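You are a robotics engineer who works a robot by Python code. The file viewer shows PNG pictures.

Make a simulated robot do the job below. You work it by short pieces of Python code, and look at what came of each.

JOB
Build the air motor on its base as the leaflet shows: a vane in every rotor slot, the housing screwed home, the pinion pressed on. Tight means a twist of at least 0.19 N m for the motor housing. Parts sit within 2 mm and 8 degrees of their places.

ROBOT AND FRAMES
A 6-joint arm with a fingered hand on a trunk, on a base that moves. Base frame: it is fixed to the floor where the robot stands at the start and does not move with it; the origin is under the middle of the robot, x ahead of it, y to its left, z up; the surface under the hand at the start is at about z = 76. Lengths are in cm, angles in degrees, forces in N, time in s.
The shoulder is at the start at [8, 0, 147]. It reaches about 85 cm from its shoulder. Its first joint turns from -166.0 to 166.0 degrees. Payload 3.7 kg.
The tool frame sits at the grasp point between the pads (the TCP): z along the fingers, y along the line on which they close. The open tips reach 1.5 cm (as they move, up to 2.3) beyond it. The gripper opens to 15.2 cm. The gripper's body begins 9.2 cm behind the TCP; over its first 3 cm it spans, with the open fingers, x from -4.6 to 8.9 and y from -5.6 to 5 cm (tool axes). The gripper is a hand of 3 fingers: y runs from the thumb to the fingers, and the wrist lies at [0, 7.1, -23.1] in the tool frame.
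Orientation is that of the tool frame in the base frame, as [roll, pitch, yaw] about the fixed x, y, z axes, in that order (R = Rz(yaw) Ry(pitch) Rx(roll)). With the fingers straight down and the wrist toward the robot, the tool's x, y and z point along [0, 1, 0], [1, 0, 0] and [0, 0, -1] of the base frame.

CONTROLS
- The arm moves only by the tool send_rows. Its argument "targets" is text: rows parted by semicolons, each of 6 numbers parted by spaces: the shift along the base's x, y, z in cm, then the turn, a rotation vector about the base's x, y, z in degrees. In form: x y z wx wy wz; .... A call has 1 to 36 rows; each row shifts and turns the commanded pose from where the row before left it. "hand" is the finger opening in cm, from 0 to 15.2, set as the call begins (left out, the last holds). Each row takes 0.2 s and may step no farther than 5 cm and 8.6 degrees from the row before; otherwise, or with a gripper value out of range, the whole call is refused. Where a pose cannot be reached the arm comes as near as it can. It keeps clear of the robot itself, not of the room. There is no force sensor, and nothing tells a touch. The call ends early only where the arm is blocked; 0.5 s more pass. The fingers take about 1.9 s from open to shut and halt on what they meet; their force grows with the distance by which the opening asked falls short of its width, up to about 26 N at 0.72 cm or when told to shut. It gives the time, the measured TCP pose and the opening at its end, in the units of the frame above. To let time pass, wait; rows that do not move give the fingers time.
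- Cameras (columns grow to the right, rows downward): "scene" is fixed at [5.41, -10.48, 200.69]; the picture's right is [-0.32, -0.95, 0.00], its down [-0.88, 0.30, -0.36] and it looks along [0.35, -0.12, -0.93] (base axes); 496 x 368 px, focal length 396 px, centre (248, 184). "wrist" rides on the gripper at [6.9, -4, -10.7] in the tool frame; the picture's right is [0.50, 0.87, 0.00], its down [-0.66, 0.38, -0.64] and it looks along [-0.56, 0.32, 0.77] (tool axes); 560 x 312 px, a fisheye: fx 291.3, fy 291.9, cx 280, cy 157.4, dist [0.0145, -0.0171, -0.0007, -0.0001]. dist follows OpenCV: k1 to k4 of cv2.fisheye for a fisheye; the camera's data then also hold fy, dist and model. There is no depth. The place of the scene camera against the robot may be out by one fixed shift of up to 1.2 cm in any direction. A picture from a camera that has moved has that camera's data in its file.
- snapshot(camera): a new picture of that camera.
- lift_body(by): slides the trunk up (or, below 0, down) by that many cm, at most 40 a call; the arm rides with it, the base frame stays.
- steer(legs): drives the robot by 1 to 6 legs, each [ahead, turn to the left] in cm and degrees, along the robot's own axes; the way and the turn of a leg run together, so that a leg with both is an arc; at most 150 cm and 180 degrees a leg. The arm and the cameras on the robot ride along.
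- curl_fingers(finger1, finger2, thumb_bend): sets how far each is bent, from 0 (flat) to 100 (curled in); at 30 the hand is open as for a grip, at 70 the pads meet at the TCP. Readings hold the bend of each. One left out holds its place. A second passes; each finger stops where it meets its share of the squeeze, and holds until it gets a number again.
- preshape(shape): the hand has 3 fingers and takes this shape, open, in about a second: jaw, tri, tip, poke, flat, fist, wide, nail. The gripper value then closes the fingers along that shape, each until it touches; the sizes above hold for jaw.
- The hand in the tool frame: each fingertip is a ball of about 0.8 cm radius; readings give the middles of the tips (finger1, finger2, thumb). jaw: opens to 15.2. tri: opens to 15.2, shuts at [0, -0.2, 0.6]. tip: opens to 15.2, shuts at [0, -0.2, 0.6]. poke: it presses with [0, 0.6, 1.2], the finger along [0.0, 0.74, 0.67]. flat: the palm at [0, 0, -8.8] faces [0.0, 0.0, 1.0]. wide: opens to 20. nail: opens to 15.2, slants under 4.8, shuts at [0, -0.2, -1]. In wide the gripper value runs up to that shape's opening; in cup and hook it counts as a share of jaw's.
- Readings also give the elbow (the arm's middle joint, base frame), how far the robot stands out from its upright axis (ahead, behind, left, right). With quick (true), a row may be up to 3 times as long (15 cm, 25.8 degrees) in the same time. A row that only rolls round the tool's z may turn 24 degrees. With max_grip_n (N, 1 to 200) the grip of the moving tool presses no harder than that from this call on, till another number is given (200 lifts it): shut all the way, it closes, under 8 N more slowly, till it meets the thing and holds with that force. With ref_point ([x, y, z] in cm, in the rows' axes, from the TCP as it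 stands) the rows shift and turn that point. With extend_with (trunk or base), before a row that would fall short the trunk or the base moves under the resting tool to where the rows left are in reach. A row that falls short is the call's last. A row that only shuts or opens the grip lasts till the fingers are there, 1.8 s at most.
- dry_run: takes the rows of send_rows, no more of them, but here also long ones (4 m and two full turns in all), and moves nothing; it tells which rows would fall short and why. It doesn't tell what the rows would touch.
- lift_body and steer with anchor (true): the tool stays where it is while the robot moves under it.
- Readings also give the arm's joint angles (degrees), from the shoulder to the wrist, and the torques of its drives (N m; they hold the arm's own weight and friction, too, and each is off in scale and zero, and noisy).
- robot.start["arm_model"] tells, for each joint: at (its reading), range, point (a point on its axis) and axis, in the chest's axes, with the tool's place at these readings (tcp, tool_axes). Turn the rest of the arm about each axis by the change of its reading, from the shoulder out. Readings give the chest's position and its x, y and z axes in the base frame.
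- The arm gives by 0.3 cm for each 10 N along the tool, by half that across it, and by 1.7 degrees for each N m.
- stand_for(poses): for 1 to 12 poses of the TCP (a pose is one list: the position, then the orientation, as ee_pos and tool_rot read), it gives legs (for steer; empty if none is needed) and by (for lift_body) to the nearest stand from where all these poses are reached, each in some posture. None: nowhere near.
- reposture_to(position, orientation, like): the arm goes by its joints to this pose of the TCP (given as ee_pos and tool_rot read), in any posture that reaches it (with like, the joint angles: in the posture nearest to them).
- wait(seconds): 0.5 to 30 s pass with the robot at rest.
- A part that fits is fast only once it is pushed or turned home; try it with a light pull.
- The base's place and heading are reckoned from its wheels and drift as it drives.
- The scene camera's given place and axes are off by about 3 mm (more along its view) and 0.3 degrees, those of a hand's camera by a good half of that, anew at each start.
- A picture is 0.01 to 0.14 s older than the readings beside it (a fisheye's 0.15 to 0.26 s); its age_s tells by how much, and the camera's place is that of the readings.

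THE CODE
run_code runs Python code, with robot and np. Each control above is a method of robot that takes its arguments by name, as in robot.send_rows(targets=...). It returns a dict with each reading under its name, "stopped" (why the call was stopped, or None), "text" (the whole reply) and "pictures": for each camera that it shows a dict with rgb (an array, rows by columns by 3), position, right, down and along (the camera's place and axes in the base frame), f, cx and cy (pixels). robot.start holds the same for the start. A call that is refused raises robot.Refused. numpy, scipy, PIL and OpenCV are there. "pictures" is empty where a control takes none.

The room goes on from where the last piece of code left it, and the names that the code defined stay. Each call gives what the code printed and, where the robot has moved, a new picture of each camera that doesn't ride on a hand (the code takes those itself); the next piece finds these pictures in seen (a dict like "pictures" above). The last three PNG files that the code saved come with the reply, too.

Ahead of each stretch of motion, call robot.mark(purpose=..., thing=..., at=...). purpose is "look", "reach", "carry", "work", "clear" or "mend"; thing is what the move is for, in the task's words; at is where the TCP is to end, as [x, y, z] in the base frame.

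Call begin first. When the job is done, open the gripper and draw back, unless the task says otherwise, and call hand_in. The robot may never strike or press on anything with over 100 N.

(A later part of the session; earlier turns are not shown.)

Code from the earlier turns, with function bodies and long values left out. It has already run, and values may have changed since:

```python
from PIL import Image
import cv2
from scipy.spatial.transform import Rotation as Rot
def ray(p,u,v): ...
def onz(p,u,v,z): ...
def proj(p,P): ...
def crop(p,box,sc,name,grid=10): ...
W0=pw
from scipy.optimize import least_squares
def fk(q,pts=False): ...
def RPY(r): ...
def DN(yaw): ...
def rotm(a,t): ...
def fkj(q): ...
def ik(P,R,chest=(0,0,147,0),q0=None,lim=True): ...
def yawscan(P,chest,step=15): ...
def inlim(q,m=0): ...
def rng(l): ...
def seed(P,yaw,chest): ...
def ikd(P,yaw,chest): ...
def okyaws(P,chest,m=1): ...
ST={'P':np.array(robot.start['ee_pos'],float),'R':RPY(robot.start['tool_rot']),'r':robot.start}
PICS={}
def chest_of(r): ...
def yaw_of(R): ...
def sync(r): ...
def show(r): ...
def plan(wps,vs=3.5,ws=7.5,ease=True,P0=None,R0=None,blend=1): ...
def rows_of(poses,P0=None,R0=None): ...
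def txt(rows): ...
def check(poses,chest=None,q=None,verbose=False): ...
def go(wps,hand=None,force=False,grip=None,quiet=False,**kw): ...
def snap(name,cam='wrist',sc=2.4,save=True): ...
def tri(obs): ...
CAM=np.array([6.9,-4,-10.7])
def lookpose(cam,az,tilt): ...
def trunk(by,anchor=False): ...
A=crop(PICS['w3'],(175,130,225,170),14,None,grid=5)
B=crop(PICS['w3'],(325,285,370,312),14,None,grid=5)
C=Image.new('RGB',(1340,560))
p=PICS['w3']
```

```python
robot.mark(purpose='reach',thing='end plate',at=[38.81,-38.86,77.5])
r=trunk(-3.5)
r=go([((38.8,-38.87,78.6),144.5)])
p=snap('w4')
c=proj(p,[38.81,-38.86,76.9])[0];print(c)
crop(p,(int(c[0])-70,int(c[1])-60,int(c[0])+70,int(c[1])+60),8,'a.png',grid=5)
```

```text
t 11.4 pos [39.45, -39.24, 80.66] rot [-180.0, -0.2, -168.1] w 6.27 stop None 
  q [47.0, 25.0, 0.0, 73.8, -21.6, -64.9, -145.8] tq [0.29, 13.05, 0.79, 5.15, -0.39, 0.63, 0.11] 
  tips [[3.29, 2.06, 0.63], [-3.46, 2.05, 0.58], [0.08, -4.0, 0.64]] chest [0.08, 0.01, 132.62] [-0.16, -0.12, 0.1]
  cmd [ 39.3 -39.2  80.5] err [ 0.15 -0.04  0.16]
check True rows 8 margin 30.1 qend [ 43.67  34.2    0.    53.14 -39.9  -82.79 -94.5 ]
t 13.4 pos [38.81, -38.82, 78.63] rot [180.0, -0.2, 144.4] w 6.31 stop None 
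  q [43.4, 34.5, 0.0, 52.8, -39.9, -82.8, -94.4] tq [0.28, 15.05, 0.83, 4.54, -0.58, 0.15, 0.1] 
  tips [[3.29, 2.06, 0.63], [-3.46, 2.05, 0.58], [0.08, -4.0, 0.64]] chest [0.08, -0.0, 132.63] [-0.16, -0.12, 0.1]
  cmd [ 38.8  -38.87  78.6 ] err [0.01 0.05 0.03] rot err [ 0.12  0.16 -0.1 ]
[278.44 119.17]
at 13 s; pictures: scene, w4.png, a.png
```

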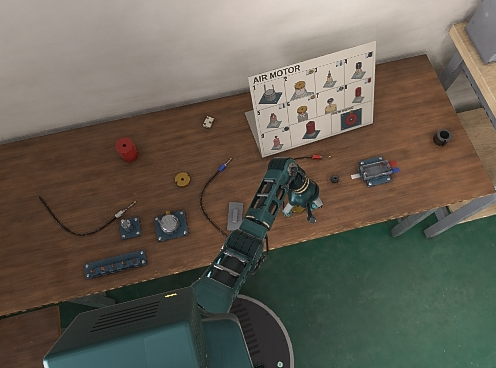

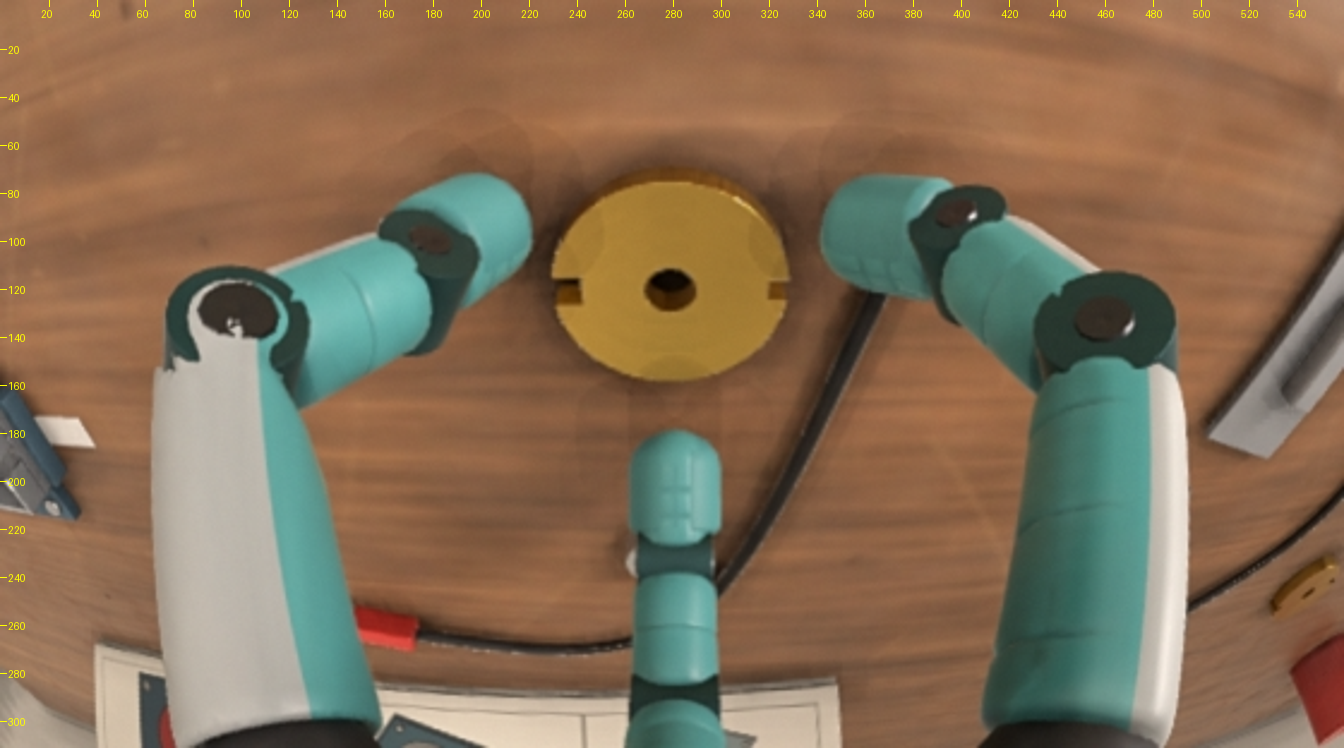

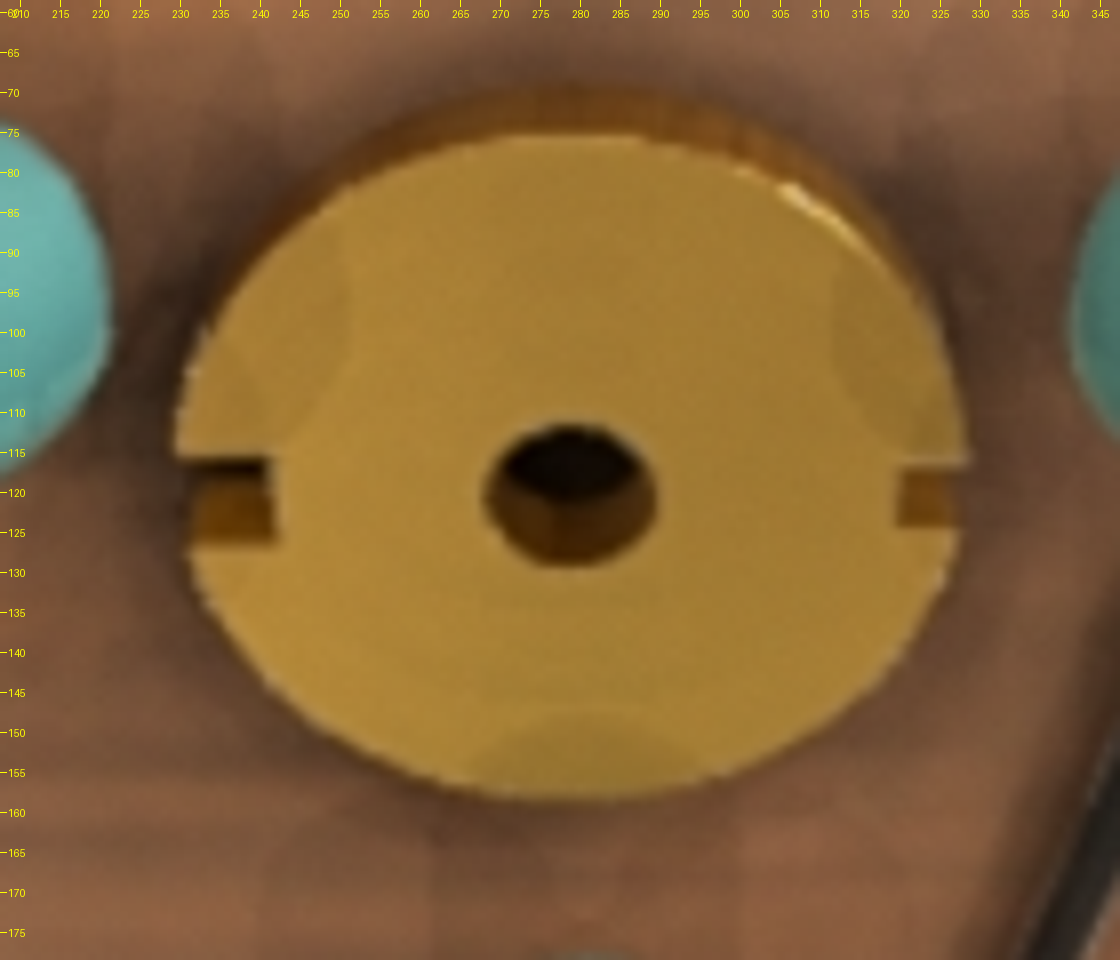

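```python
from PIL import ImageDraw
def toolT(p): return np.array(p['r']['ee_pos'],float),RPY(p['r']['tool_rot'])
def circ(c,r,n=72,R=np.eye(3)):
    a=np.linspace(0,2*np.pi,n+1);return np.array(c,float)+np.stack([r*np.cos(a),r*np.sin(a),0*a],-1)@R.T
def sph(p,c,r):
    d=np.array(c)-p['position'];d/=np.linalg.norm(d);a=np.cross(d,[0.3,0.2,1]);a/=np.linalg.norm(a)
    return circ(c,r,36,np.stack([a,np.cross(d,a),d],-1))
def overlay(p,box,sc,curves,name,grid=10,gain=1):
    q=dict(p)
    if gain!=1: q['rgb']=(255*(p['rgb']/255.)**(1/gain)).astype(np.uint8)
    im=crop(q,box,sc,None,grid);d=ImageDraw.Draw(im)
    cols=[(255,0,0),(0,255,0),(0,255,255),(255,0,255),(255,255,255)]
    for i,c in enumerate(curves):
        uv=(proj(p,c)-np.array(box[:2])+.5)*sc
        if len(uv)==1: d.ellipse([uv[0,0]-2,uv[0,1]-2,uv[0,0]+2,uv[0,1]+2],fill=cols[i%5])
        else: d.line([tuple(x) for x in uv],fill=cols[i%5],width=1)
    if name: im.save(name)
    return im
def tipcurves(p):
    P,R=toolT(p);return [sph(p,P+R@np.array(t),0.8) for t in p['r']['fingertips']]
robot.mark(purpose='reach',thing='end plate',at=[38.83,-38.86,77.45])
r=go([((38.83,-38.88,77.45),144.5)],vs=0.6)
p=snap('w5',save=False)
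overlay(p,(160,50,400,240),5.5,tipcurves(p)+[circ([38.81,-38.86,76.9],2.51),circ([38.81,-38.86,76.1],2.51)],'a.png')
```

```text
check True rows 3 margin 32.8 qend [ 43.65  34.91   0.    49.25 -40.21 -80.37 -92.41]
t 14.3 pos [38.97, -38.75, 77.59] rot [-180.0, -0.2, 144.6] w 6.28 stop None 
  q [43.3, 35.3, 0.0, 48.9, -40.2, -80.5, -92.3] tq [0.24, 13.81, 0.78, 4.39, -0.34, 0.3, 0.18] 
  tips [[3.57, 2.0, 0.63], [-3.46, 2.05, 0.58], [0.08, -4.0, 0.64]] chest [0.06, 0.03, 132.64] [-0.16, -0.12, 0.1]
  cmd [ 38.83 -38.88  77.45] err [0.14 0.13 0.14] rot err [0.12 0.16 0.1 ]
Traceback (most recent call last):
  File "code16", line 25, in <module>
    overlay(p,(160,50,400,240),5.5,tipcurves(p)+[circ([38.81,-38.86,76.9],2.51),circ([38.81,-38.86,76.1],2.51)],'a.png')
                                   ~~~~~~~~~^^^
  File "code16", line 21, in tipcurves
    P,R=toolT(p);return [sph(p,P+R@np.array(t),0.8) for t in p['r']['fingertips']]
        ~~~~~^^^
  File "code16", line 3, in toolT
    def toolT(p): return np.array(p['r']['ee_pos'],float),RPY(p['r']['tool_rot'])
                                  ~~~~~~^^^^^^^^^^
KeyError: 'ee_pos'
at 14 s; pictures: scene
```

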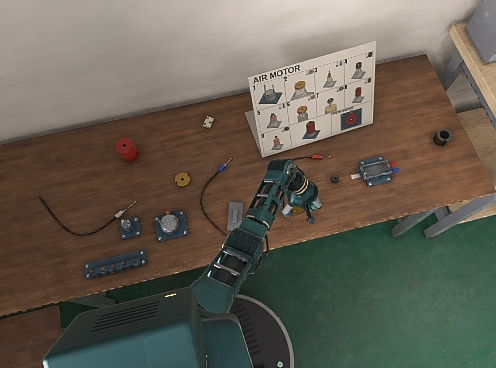

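```python
print(PICS['w5']['r'])
def snap(name,cam='wrist',sc=2.4,save=True):
    r=robot.snapshot(camera=cam);p=dict(r['pictures'][cam]);p['r']={k:v for k,v in ST['r'].items() if k not in('pictures','text')}
    PICS[name]=p
    if save:
        h,w=p['rgb'].shape[:2];crop(p,(0,0,w,h),sc,name+'.png',grid=20)
    return p
p=snap('w5',save=False)
P,R=toolT(p);print('cam in tool',R.T@(p['position']-P),np.round(R.T@p['right'],4).tolist(),np.round(R.T@p['down'],4).tolist(),np.round(R.T@p['along'],4).tolist())
overlay(p,(160,50,400,240),5.5,tipcurves(p)+[circ([38.81,-38.86,76.9],2.51),circ([38.81,-38.86,76.1],2.51)],'a.png')
```

```text
{'stopped': None, 'text': 'taken', 'taken': ''}
cam in tool [  7.01  -4.   -10.62] [0.4996, 0.8663, 0.0] [-0.661, 0.3813, -0.6463] [-0.5599, 0.3229, 0.7632]
at 14 s; pictures: a.png
```

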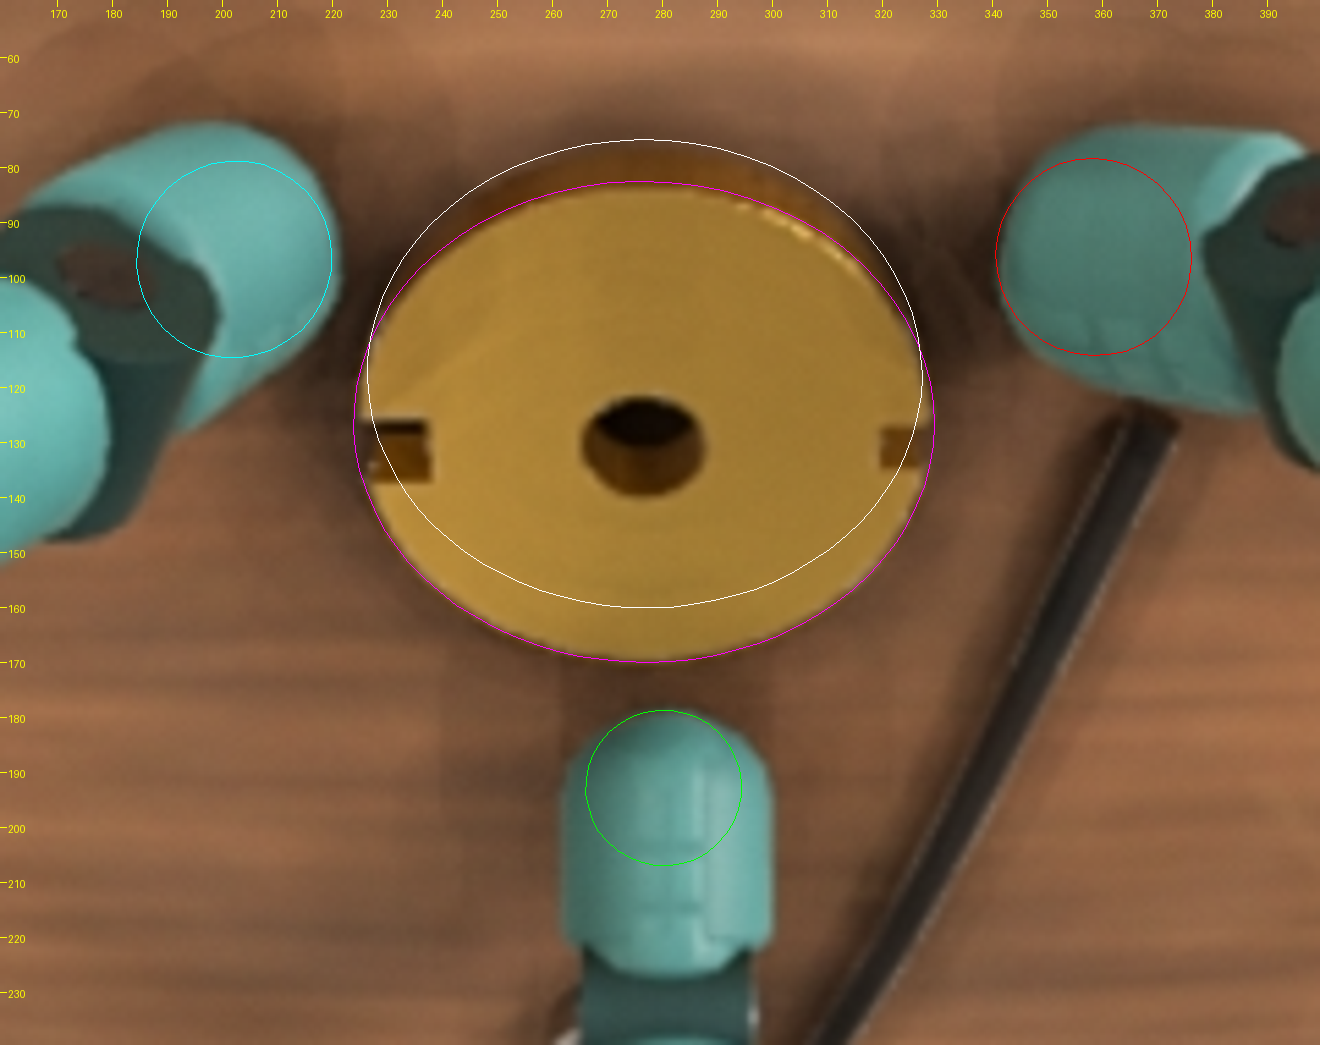

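```python
Rct=np.array([[0.4996,0.8663,0.0],[-0.661,0.3813,-0.6463],[-0.5599,0.3229,0.7632]])
def camR(p): return np.array([p['right'],p['down'],p['along']]).T
Rct=DN(90).T@camR(W0)   # camera axes in tool frame (start pose is exact)
def tcp_cam(p):
    R=camR(p)@Rct.T;return np.array(p['position'])-R@CAM,R
for n in ('W0','w1','w2','w3','w4','w5'):
    P,R=tcp_cam(PICS[n]);print(n,P,Rot.from_matrix(R).as_euler('xyz',degrees=True))
def grip(w,n=None,rows=1):
    a={} if n is None else dict(max_grip_n=n)
    r=robot.send_rows(targets='; '.join(['0 0 0 0 0 0']*rows),hand=w,**a);ST['r']=r;show(r);return r
r=grip(0,15)
p=snap('w6',save=False);print(tcp_cam(p)[0])
overlay(p,(160,50,400,240),5.5,tipcurves(p)+[circ([38.81,-38.86,76.9],2.51),circ([38.81,-38.86,76.1],2.51)],'a.png')
```

```text
W0 [32.78  0.39 79.73] [180.  -0.  90.]
w1 [ 35.02 -11.9   89.91] [-179.91   -0.19  175.18]
w2 [ 46.99 -45.02  99.52] [167.42  20.2  126.51]
w3 [ 39.35 -39.12  84.08] [ 179.99   -0.32 -167.98]
w4 [ 38.88 -38.77  78.58] [-179.93   -0.13  144.54]
w5 [ 38.91 -38.69  77.53] [179.93  -0.04 144.63]
t 15.2 pos [38.95, -38.8, 77.58] rot [180.0, 0.0, 144.5] w 4.91 stop None 
  q [43.3, 35.3, 0.0, 48.9, -40.3, -80.6, -92.2] tq [-0.38, 12.75, 0.88, 4.43, -0.31, 0.03, 0.04] 
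  tips [[2.81, 1.59, 0.64], [-2.78, 1.63, 0.55], [-0.04, -3.35, 0.57]] chest [0.05, -0.0, 132.63] [-0.16, -0.12, 0.1]
[ 38.9  -38.91  77.5 ]
at 15 s; pictures: scene, a.png
```

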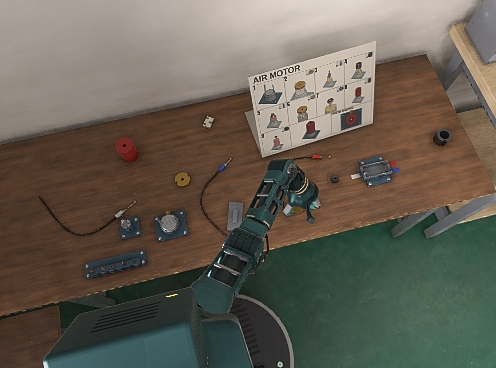

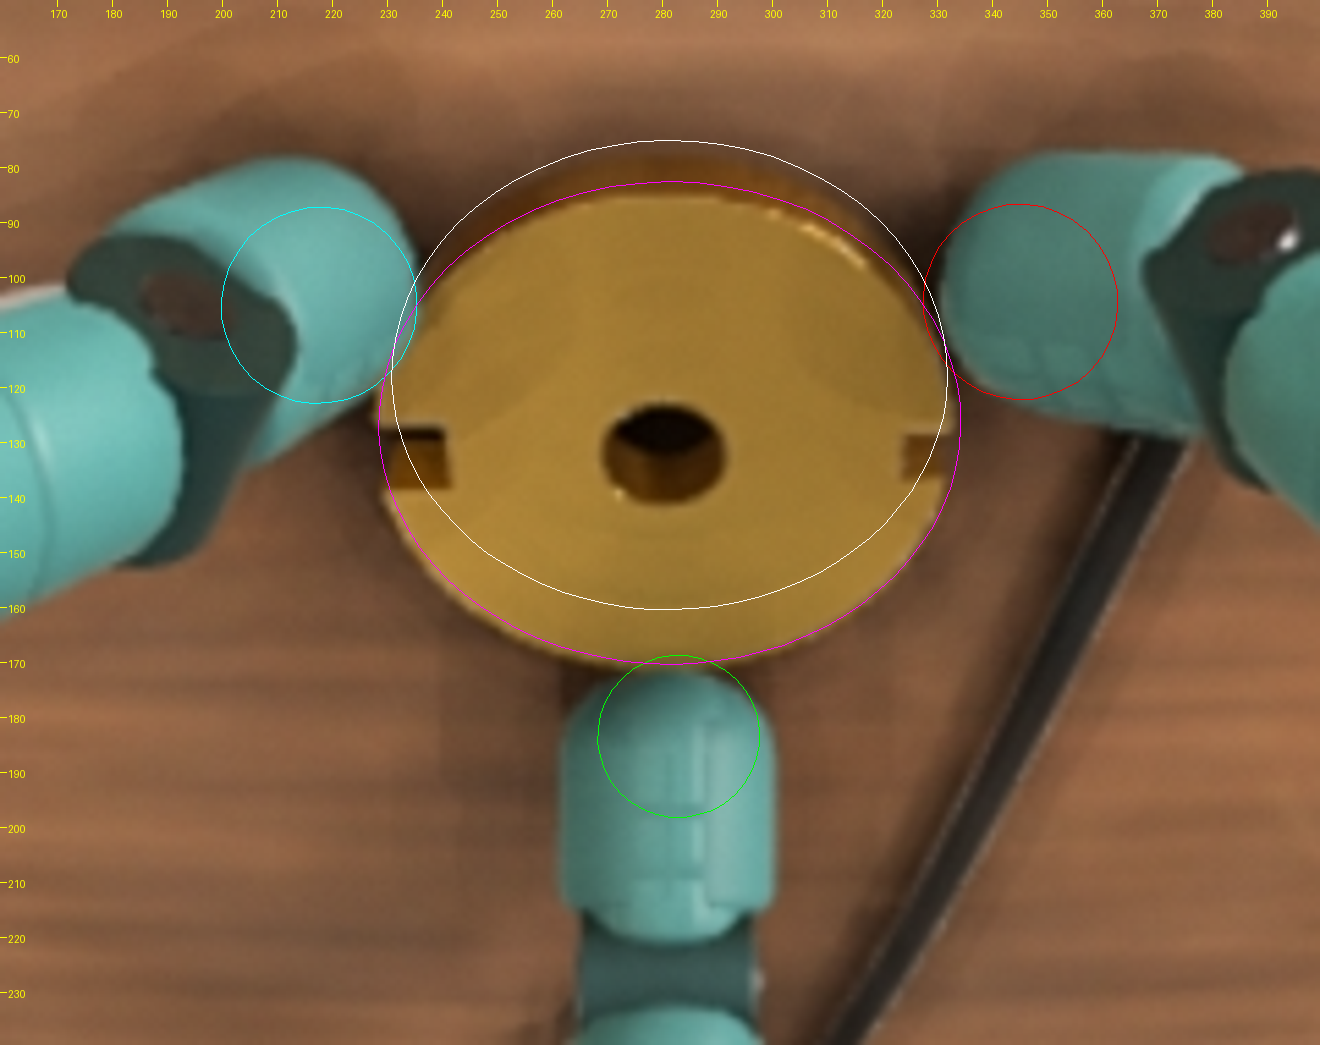

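```python
p=snap('w6b',save=False);print(tcp_cam(p)[0])
A=crop(p,(190,60,370,200),3.7,None)
robot.mark(purpose='carry',thing='end plate',at=[45.5,2.2,82])
r=go([(ST['P']+[0,0,3.0],144.5)],vs=0.9)
p=snap('w7',save=False);print(tcp_cam(p)[0])
B=crop(p,(190,60,370,200),3.7,None)
def side(ims,name):
    C=Image.new('RGB',(sum(i.width+4 for i in ims),max(i.height for i in ims)));x=0
    for i in ims: C.paste(i,(x,0));x+=i.width+4
    C.save(name)
side([A,B],'a.png')
```

```text
[ 38.9  -38.91  77.5 ]
check True rows 5 margin 28.7 qend [ 43.62  33.67   0.    58.16 -39.63 -86.27 -97.34]
t 16.5 pos [38.92, -38.81, 80.44] rot [180.0, -0.1, 144.5] w 4.13 stop None 
  q [43.3, 33.8, 0.0, 57.8, -39.6, -86.3, -97.1] tq [-0.18, 15.96, 0.89, 5.08, -0.64, 0.08, 0.01] 
  tips [[2.18, 1.3, 0.37], [-2.09, 1.22, 0.39], [0.01, -2.59, 0.47]] chest [0.09, -0.01, 132.63] [-0.16, -0.12, 0.1]
  cmd [ 38.83 -38.88  80.45] err [ 0.09  0.07 -0.01] rot err [ 0.06  0.08 -0.  ]
[ 38.82 -38.81  80.39]
at 17 s; pictures: scene, a.png
```

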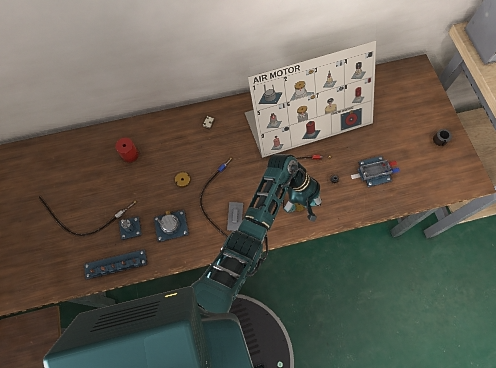

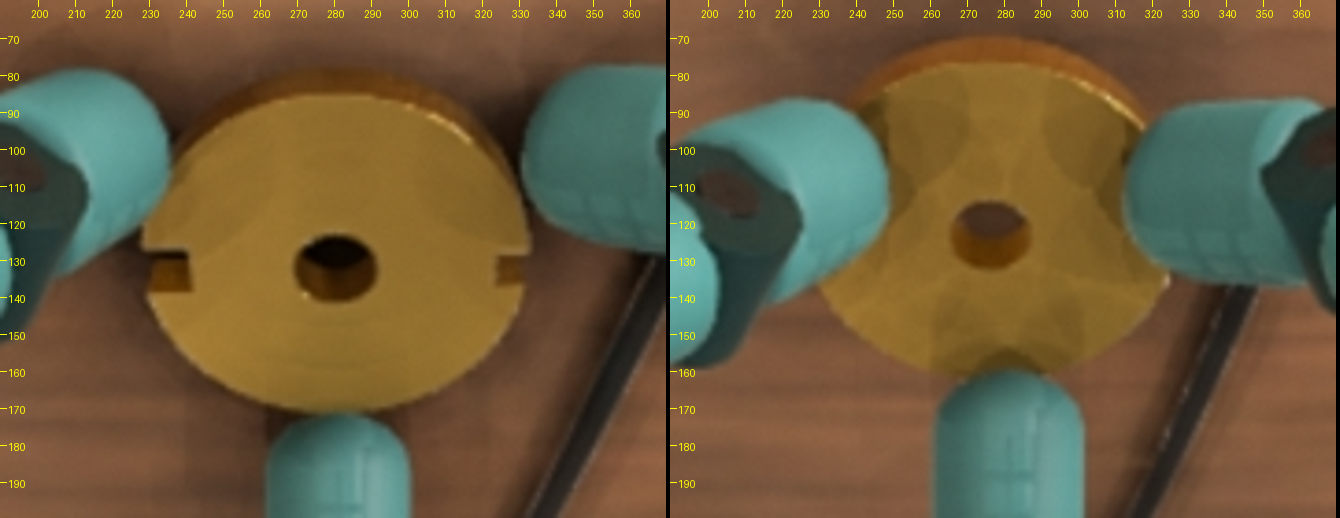

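```python
r=robot.wait(seconds=0.5);ST['r']=r;show(r)
p=snap('w8',save=False);print(tcp_cam(p)[0])
overlay(p,(160,30,400,220),5.5,[circ([38.81,-38.86,76.9],2.51),circ([38.81,-38.86,76.1],2.51)],'a.png')
```

```text
t 17.0 pos [39.0, -38.76, 80.38] rot [180.0, -0.1, 144.5] w 4.13 stop None 
  q [43.3, 33.9, 0.0, 57.9, -39.6, -86.4, -97.2] tq [0.32, 15.07, 0.87, 5.26, -0.66, 0.15, 0.06] 
  tips [[2.18, 1.3, 0.37], [-2.09, 1.22, 0.39], [0.01, -2.59, 0.47]] chest [0.09, -0.01, 132.63] [-0.16, -0.12, 0.1]
[ 38.86 -38.77  80.35]
at 17 s; pictures: scene, a.png
```

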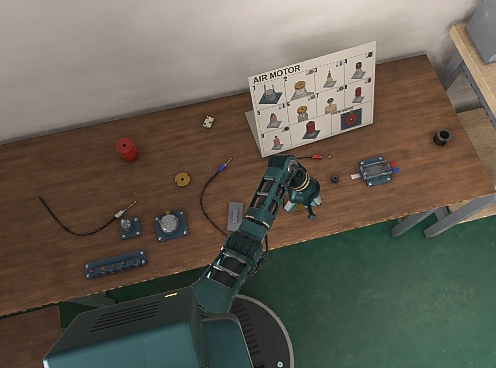

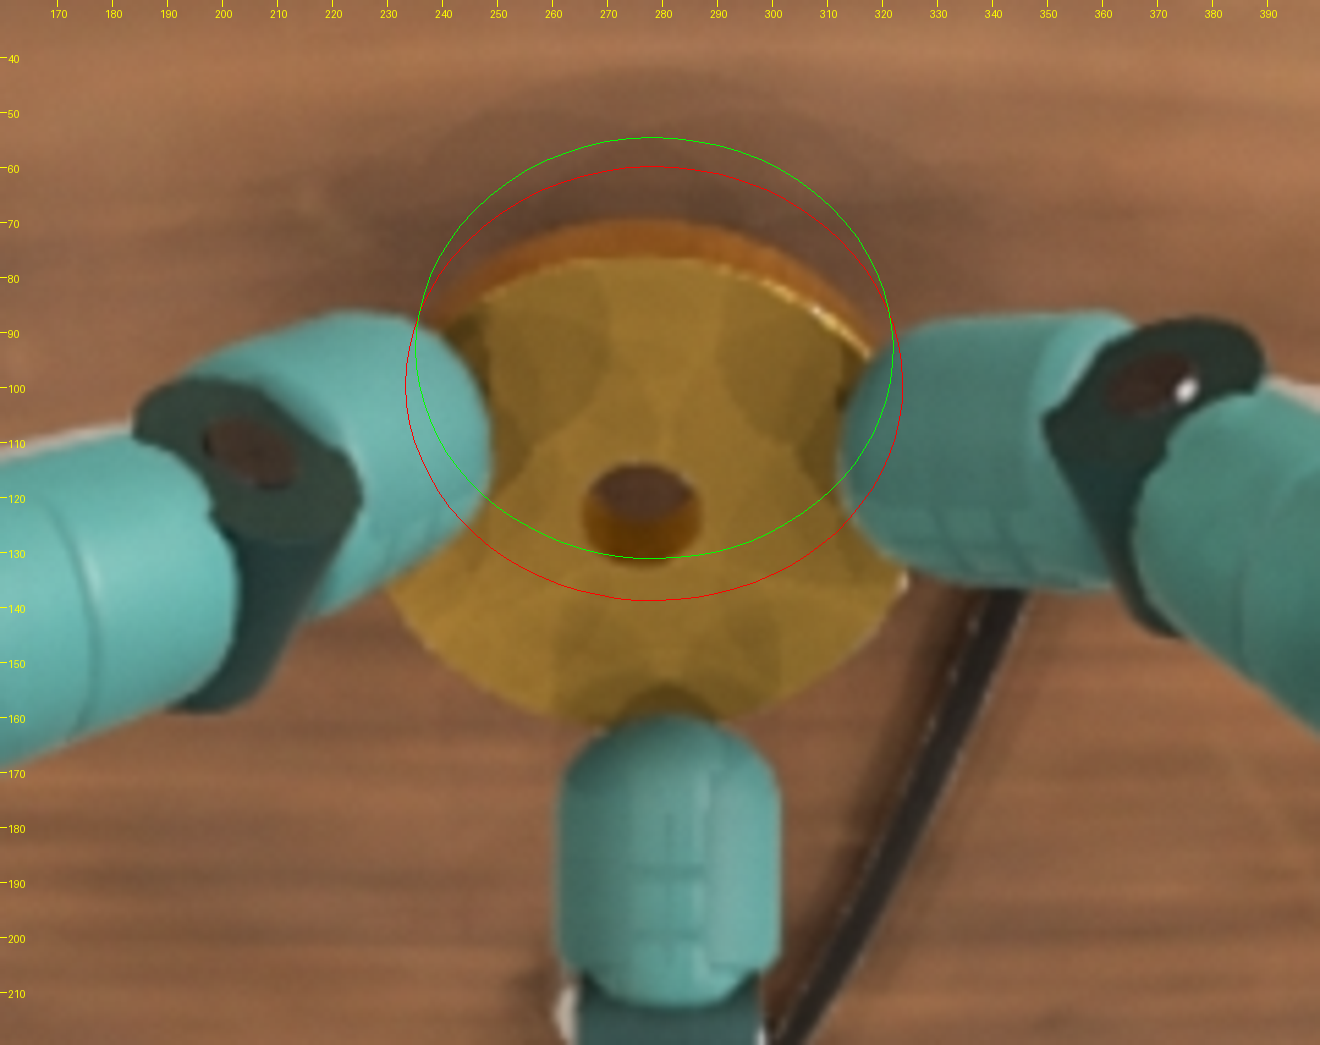

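```python
from scipy.ndimage import map_coordinates,gaussian_filter
def toolcam(p=None):
    return dict(position=CAM.copy(),right=Rct[:,0],down=Rct[:,1],along=Rct[:,2],f=291.3,fy=291.9,cx=280.,cy=157.4,dist=np.array(W0['dist']),model='fisheye',rgb=None if p is None else p['rgb'])
def edgepts(p,curve,chan,sign,w=3.0,cen=None,mins=0):
    """search along the image normal (outward) for the strongest edge of given sign"""
    uv=proj(p,curve);t=np.gradient(uv,axis=0);n=np.stack([t[:,1],-t[:,0]],-1);n/=np.linalg.norm(n,axis=1)[:,None]+1e-9
    c=uv.mean(0) if cen is None else proj(p,cen)[0]
    n*=np.sign(((uv-c)*n).sum(1))[:,None]
    s=np.arange(-w,w+.01,.1);out=[];st=[]
    for a,b in zip(uv,n):
        X=a+s[:,None]*b;v=map_coordinates(chan,[X[:,1],X[:,0]],order=3,mode='nearest',prefilter=False)
        g=np.gradient(v)*10;g=np.abs(g) if sign==0 else g*sign;k=np.argmax(g);out.append(X[k]);st.append(g[k] if 0<k<len(s)-1 else 0)
    return np.array(out),np.array(st)
def arc(c,r,a0,a1,n=None,R=np.eye(3)):
    a=np.radians(np.linspace(a0,a1,n or max(int(abs(a1-a0)/4),3)));return np.array(c,float)+np.stack([r*np.cos(a),r*np.sin(a),0*a],-1)@R.T
def rays(p,uv): return np.array([ray(p,*x) for x in uv])
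def circ_res(p,D,c,r,R=np.eye(3)):
    o=np.array(p['position']);n=R[:,2];t=((c-o)@n)/(D@n);X=o+D*t[:,None];return np.linalg.norm(X-c,axis=1)-r
def gray(p): return p['rgb'].astype(float).mean(2)
def yellow(p): 
    a=p['rgb'].astype(float);return a[...,1]-a[...,2]
def fit_plate_tool(p,c0,arcs,R0=2.51,free_tilt=True,show=None):
    tc=toolcam(p);ch=yellow(p);x=np.r_[c0,0,0]
    for it in range(3):
        R=Rot.from_rotvec([x[3],x[4],0]).as_matrix();DD=[]
        for a0,a1 in arcs:
            uv,st=edgepts(tc,arc(x[:3],R0,a0,a1,R=R),ch,-1,3,cen=x[:3]);DD.append(rays(tc,uv[st>2]))
        D=np.vstack(DD)
        uv,st=edgepts(tc,circ(x[:3],.515,36,R),gray(p),1,3,cen=x[:3]);H=rays(tc,uv[st>2])
        def f(x):
            R=Rot.from_rotvec([x[3],x[4],0]).as_matrix()
            return np.r_[circ_res(tc,D,x[:3],R0,R),circ_res(tc,H,x[:3],.515,R),x[3:]*(0.1 if free_tilt else 100)]
        s=least_squares(f,x,loss='soft_l1',f_scale=.02);x=s.x
    print('plate in tool',x[:3],'tilt',np.degrees(x[3:]),'rms %.3f'%np.sqrt(np.mean(s.fun**2)))
    R=Rot.from_rotvec([x[3],x[4],0]).as_matrix()
    if show: overlay(tc,(190,50,370,200),7,[circ(x[:3],R0,72,R),circ(x[:3],.515,72,R),circ(x[:3]+R[:,2]*.8,R0,72,R)],show)
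    return x
x=fit_plate_tool(PICS['w6b'],[0,0,.6],[(-70,10),(80,130),(170,220)])
x=fit_plate_tool(PICS['w8'],[0,-.2,1.4],[(-65,5),(100,135),(165,200)],show='a.png')
```

```text
plate in tool [-0.01  0.    0.64] tilt [ 0.47 -0.12] rms 0.017
plate in tool [ 0.2  -0.34  0.88] tilt [1.1  1.96] rms 0.017
at 17 s; pictures: a.png
```

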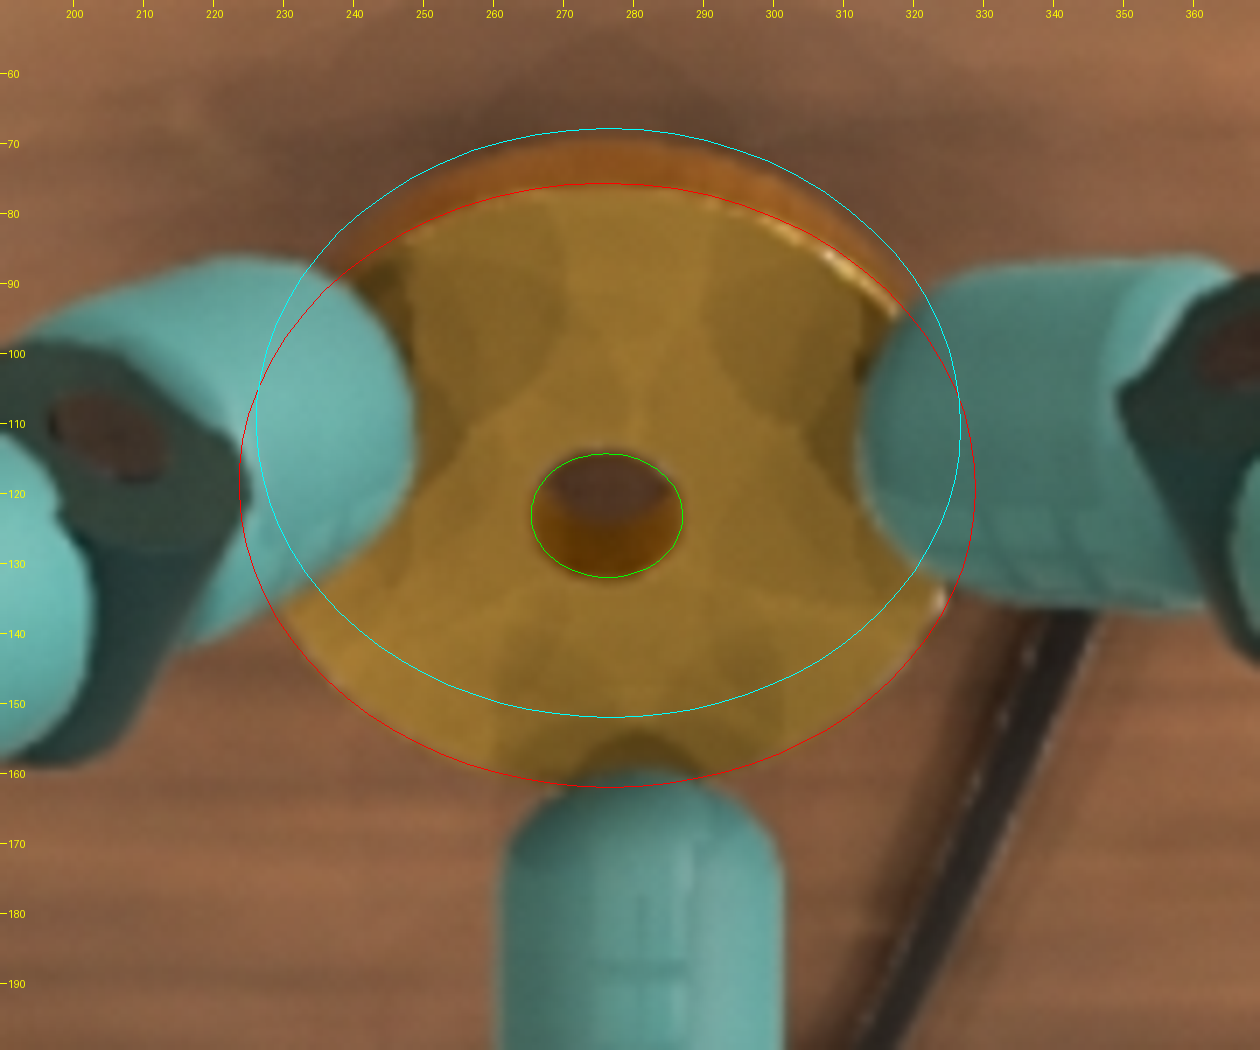

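```python
robot.mark(purpose='mend',thing='end plate',at=[38.83,-38.88,77.8])
r=go([((38.83,-38.88,77.8),144.5)],vs=0.8)
p=snap('w9',save=False);print(tcp_cam(p)[0])
A=crop(p,(190,60,370,200),3.7,None)
r=grip(6.0)
p=snap('w10',save=False);print(tcp_cam(p)[0])
B=crop(p,(190,60,370,200),3.7,None);side([A,B],'a.png')
x=fit_plate_tool(p,[0.2,-.3,.9],[(-70,10),(80,130),(170,220)],free_tilt=False)
```

```text
check True rows 5 margin 29.3 qend [ 43.65  34.65   0.    50.51 -40.1  -81.13 -93.07]
t 18.2 pos [39.06, -38.87, 78.08] rot [-179.9, 0.0, 144.5] w 4.18 stop None 
  q [43.3, 35.1, 0.0, 50.2, -40.2, -81.4, -92.9] tq [0.03, 12.79, 0.72, 3.86, -0.42, 0.38, 0.17] 
  tips [[2.18, 1.3, 0.37], [-2.09, 1.22, 0.39], [0.01, -2.59, 0.47]] chest [-0.1, 0.05, 132.52] [-0.16, -0.12, 0.1]
  cmd [ 38.83 -38.88  77.8 ] err [0.23 0.01 0.28] rot err [-0.08  0.06 -0.  ]
[ 38.98 -38.91  78.17]
t 19.5 pos [38.92, -38.83, 77.78] rot [180.0, -0.1, 144.5] w 6.15 stop None 
  q [43.4, 35.2, 0.0, 49.5, -40.1, -80.9, -92.7] tq [0.32, 14.2, 0.9, 5.14, -0.58, 0.07, 0.05] 
  tips [[3.39, 1.93, 0.57], [-3.38, 1.94, 0.59], [0.01, -3.99, 0.58]] chest [-0.02, -0.07, 132.67] [-0.16, -0.12, 0.1]
[ 39.03 -38.9   77.69]
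plate in tool [ 0.17 -0.34  0.65] tilt [ 0. -0.] rms 0.086
at 20 s; pictures: scene, a.png
```

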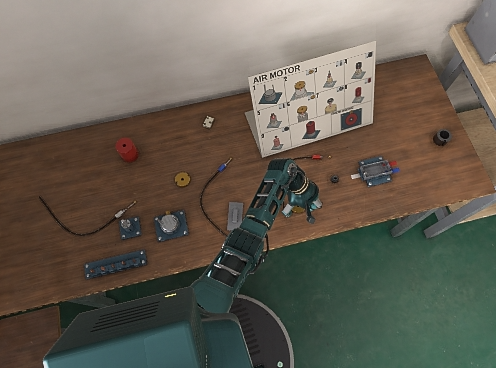

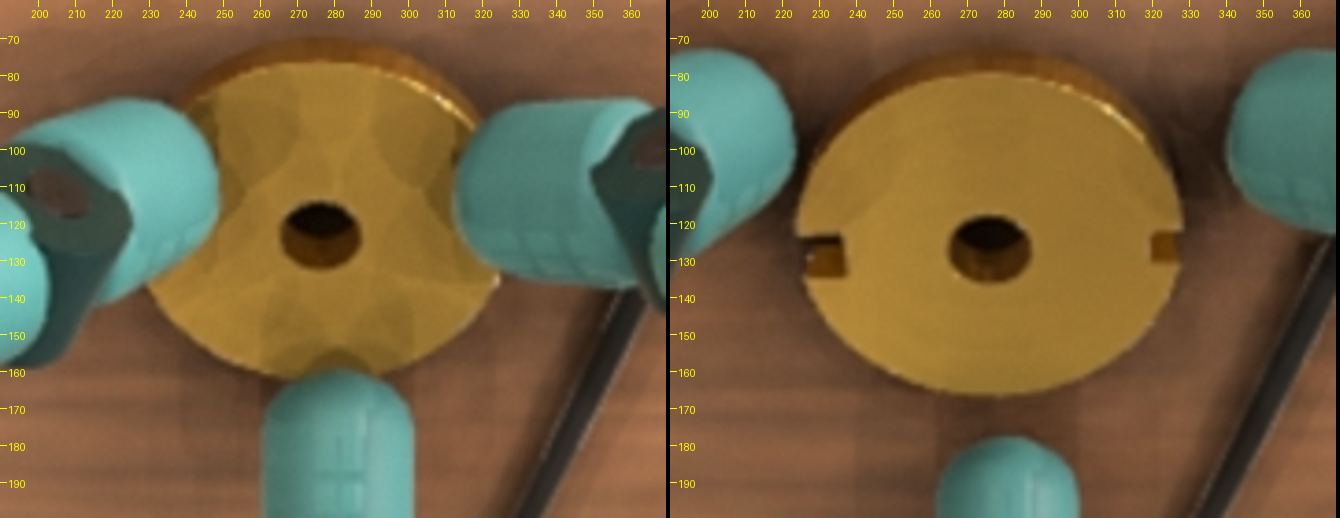

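```python
tc=toolcam()
def onfinger(u,v,az,off):
    e=np.array([np.cos(np.radians(az)),np.sin(np.radians(az)),0]);n=np.array([-e[1],e[0],0])
    if n@CAM<0: n=-n
    d=ray(tc,u,v);t=(off-CAM@n)/(d@n);X=CAM+t*d;return np.array([X@e,X[2]])
print('open15: f1 knuckles',onfinger(464,67.5,30,.9),onfinger(487,132,30,1.1),'thumb',onfinger(98,66,-90,.9),onfinger(79,128,-90,1.1))
print('open6.3: f1 knuckles',onfinger(398,87.5,30,.9),onfinger(459.5,131.5,30,1.1),'thumb',onfinger(178,99,-90,.9),onfinger(98,128,-90,1.1))
print('4.9: f1',onfinger(387,92,30,.9),'thumb',onfinger(193.5,104.5,-90,.9))
print('4.1: f1',onfinger(368.5,99.5,30,.9),'thumb',onfinger(205,112,-90,.9))
# rectify finger 1's plane
def rect(p,az,off=0,sc=90):
    e=np.array([np.cos(np.radians(az)),np.sin(np.radians(az)),0]);n=np.array([-e[1],e[0],0])
    if n@CAM<0:n=-n
    rr,zz=np.meshgrid(np.arange(0,7.2,1/sc),np.arange(-4,3,1/sc))
    X=rr[...,None]*e+zz[...,None]*np.array([0,0,1.])+off*n
    uv=proj(tc,X.reshape(-1,3)).reshape(*rr.shape,2).astype(np.float32)
    im=Image.fromarray(cv2.remap(p['rgb'],uv[...,0],uv[...,1],cv2.INTER_CUBIC));d=ImageDraw.Draw(im)
    for k in range(8): d.line([(k*sc,0),(k*sc,700)],fill=(255,255,0));d.line([(0,k*sc),(700,k*sc)],fill=(255,255,0));d.text((k*sc+2,2),str(k));d.text((2,k*sc+2),str(k-4))
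    return im
side([rect(PICS['w6b'],30),rect(PICS['w8'],30)],'a.png')
for n in ('w6b','w8'): crop(PICS[n],(0,0,560,312),2.4,n+'.png',grid=20)
```

```text
open15: f1 knuckles [ 8.11 -1.99] [ 6.9  -5.43] thumb [ 8.13 -1.85] [ 6.86 -5.21]
open6.3: f1 knuckles [ 5.51 -1.45] [ 6.24 -4.98] thumb [ 4.79 -1.72] [ 6.4  -4.91]
4.9: f1 [ 5.06 -1.42] thumb [ 4.18 -1.64]
4.1: f1 [ 4.31 -1.37] thumb [ 3.68 -1.78]
at 20 s; pictures: a.png, w6b.png, w8.png
```

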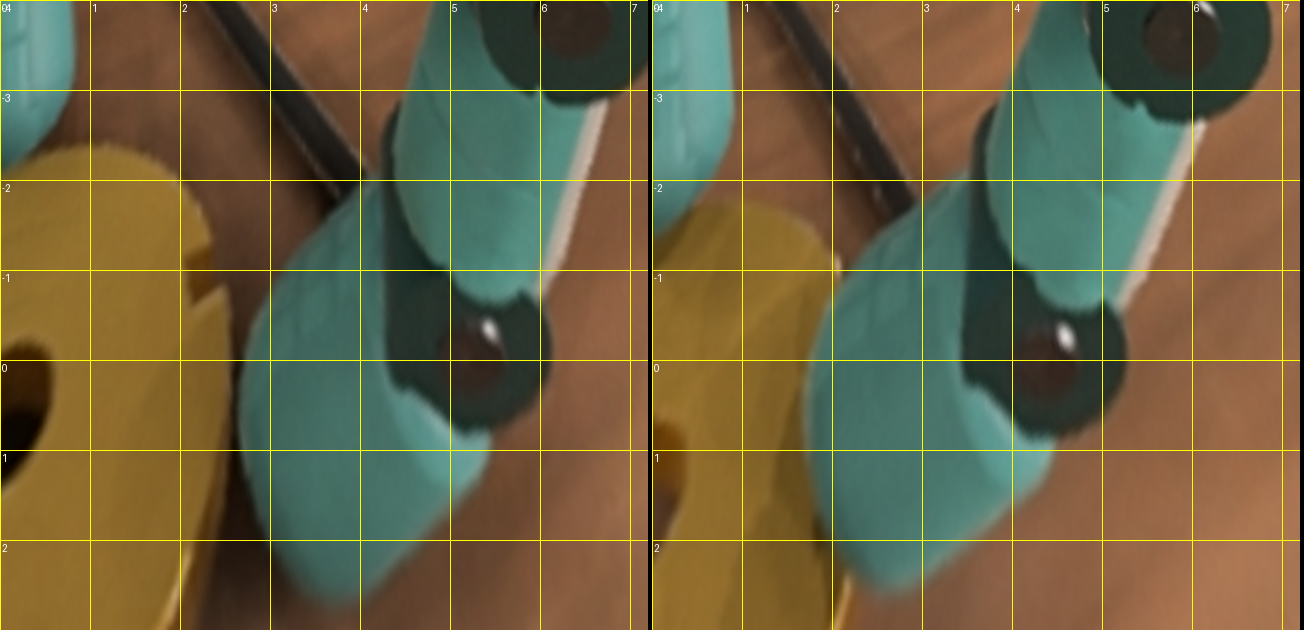

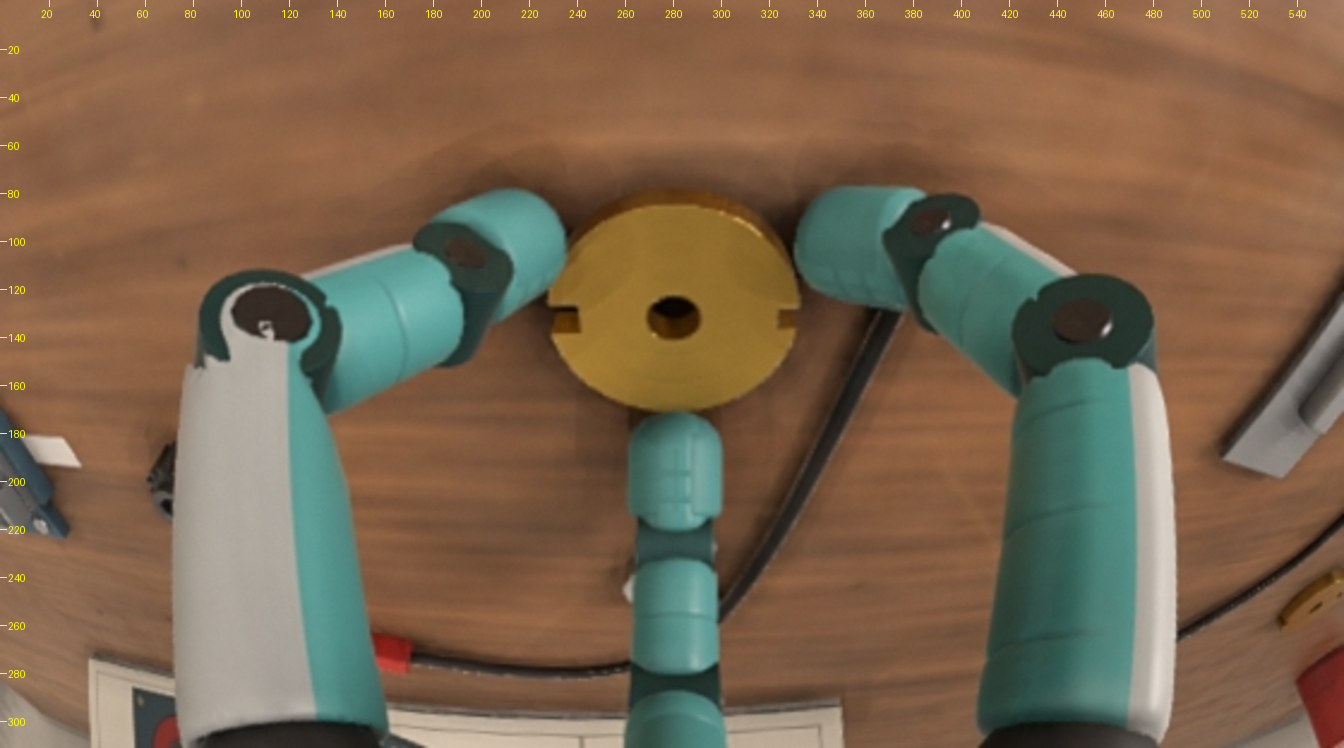

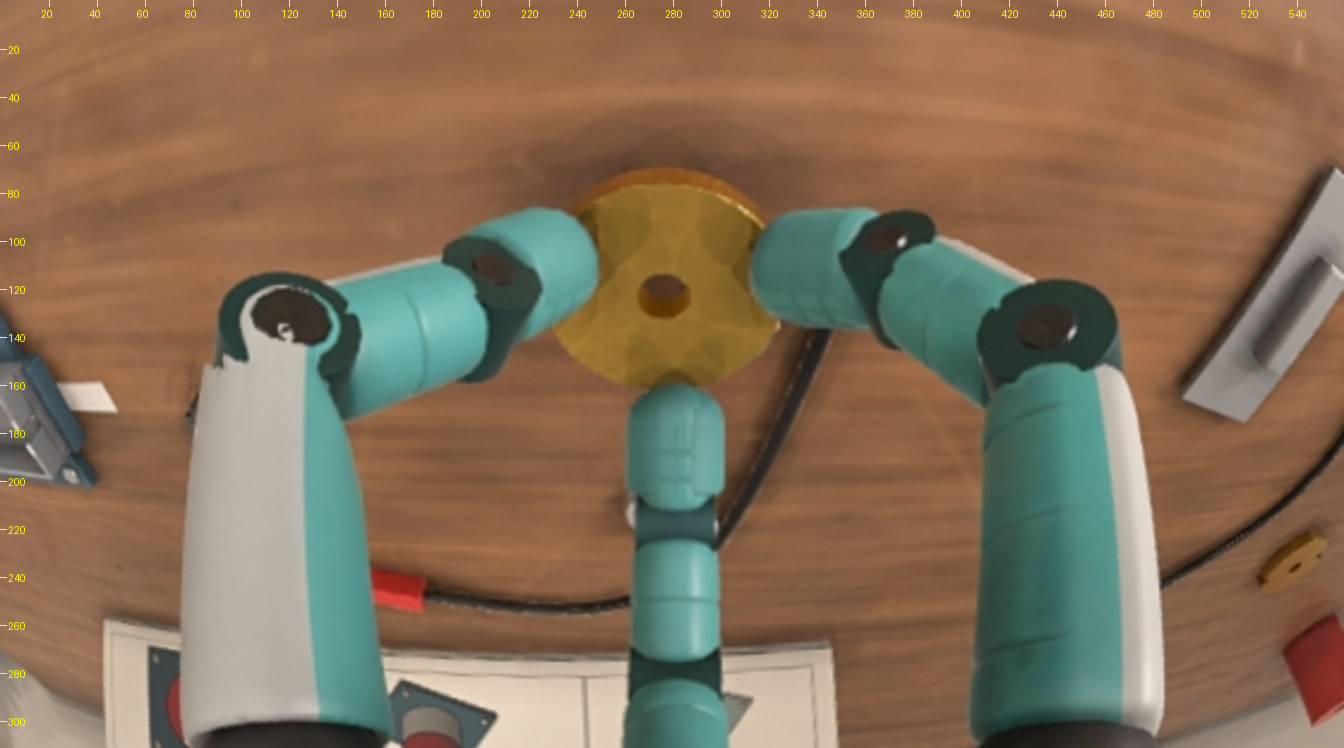

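```python
p=PICS['w10'];c=onz(p,275.7,127.0,76.9);P,R=tcp_cam(p);print(c,P,ST['P'])
tgt=ST['P']+np.r_[(c-P)[:2],0];tgt[2]=77.42;print(tgt)
robot.mark(purpose='mend',thing='end plate',at=tgt.tolist())
r=go([(tgt,144.5)],vs=0.6)
r=grip(0,7,rows=2)
p=snap('w11',save=False);print(tcp_cam(p)[0])
A=crop(p,(190,60,370,200),3.7,None)
r=go([(tgt+[0,0,1.0],144.5)],vs=0.25,ease=False)
p=snap('w12',save=False);print(tcp_cam(p)[0])
B=crop(p,(190,60,370,200),3.7,None);side([A,B],'a.png')
```

```text
[ 38.82 -39.1   76.9 ] [ 39.03 -38.9   77.69] [ 38.83 -38.88  77.8 ]
[ 38.61 -39.08  77.42]
check True rows 1 margin 34.9 qend [ 43.86  34.98   0.    48.96 -40.22 -80.07 -92.43]
t 20.1 pos [38.82, -38.98, 77.65] rot [179.9, 0.0, 144.5] w 6.15 stop None 
  q [43.7, 35.3, 0.0, 48.7, -40.1, -80.2, -92.5] tq [1.02, 13.18, 0.9, 4.63, -0.55, 0.07, 0.04] 
  tips [[3.39, 1.93, 0.57], [-3.3, 1.91, 0.62], [0.01, -3.99, 0.58]] chest [-0.01, -0.03, 132.66] [-0.16, -0.12, 0.1]
  cmd [ 38.61 -39.08  77.42] err [0.21 0.1  0.23] rot err [ 0.08 -0.06 -0.  ]
t 21.4 pos [38.74, -39.15, 77.54] rot [180.0, -0.1, 144.5] w 4.59 stop None 
  q [43.8, 35.3, 0.0, 48.9, -40.2, -80.2, -92.6] tq [-0.1, 13.54, 0.82, 4.3, -0.32, 0.06, 0.08] 
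  tips [[2.66, 1.6, 0.61], [-2.66, 1.62, 0.64], [-0.08, -2.94, 0.55]] chest [-0.02, -0.06, 132.66] [-0.16, -0.12, 0.1]
[ 38.69 -39.05  77.59]
check True rows 4 margin 32.8 qend [ 43.87  34.41   0.    52.28 -39.95 -82.16 -94.22]
t 22.7 pos [38.85, -39.08, 78.58] rot [180.0, -0.1, 144.5] w 3.22 stop None 
  q [43.6, 34.6, 0.0, 52.2, -39.9, -82.4, -94.2] tq [0.31, 14.88, 0.81, 4.61, -0.55, 0.12, 0.08] 
  tips [[1.63, 0.91, 0.25], [-1.62, 0.9, 0.39], [-0.01, -1.85, 0.44]] chest [0.0, -0.05, 132.66] [-0.16, -0.12, 0.1]
  cmd [ 38.61 -39.08  78.42] err [0.24 0.   0.16] rot err [ 0.06  0.08 -0.  ]
[ 38.69 -38.84  78.44]
at 23 s; pictures: scene, a.png
```

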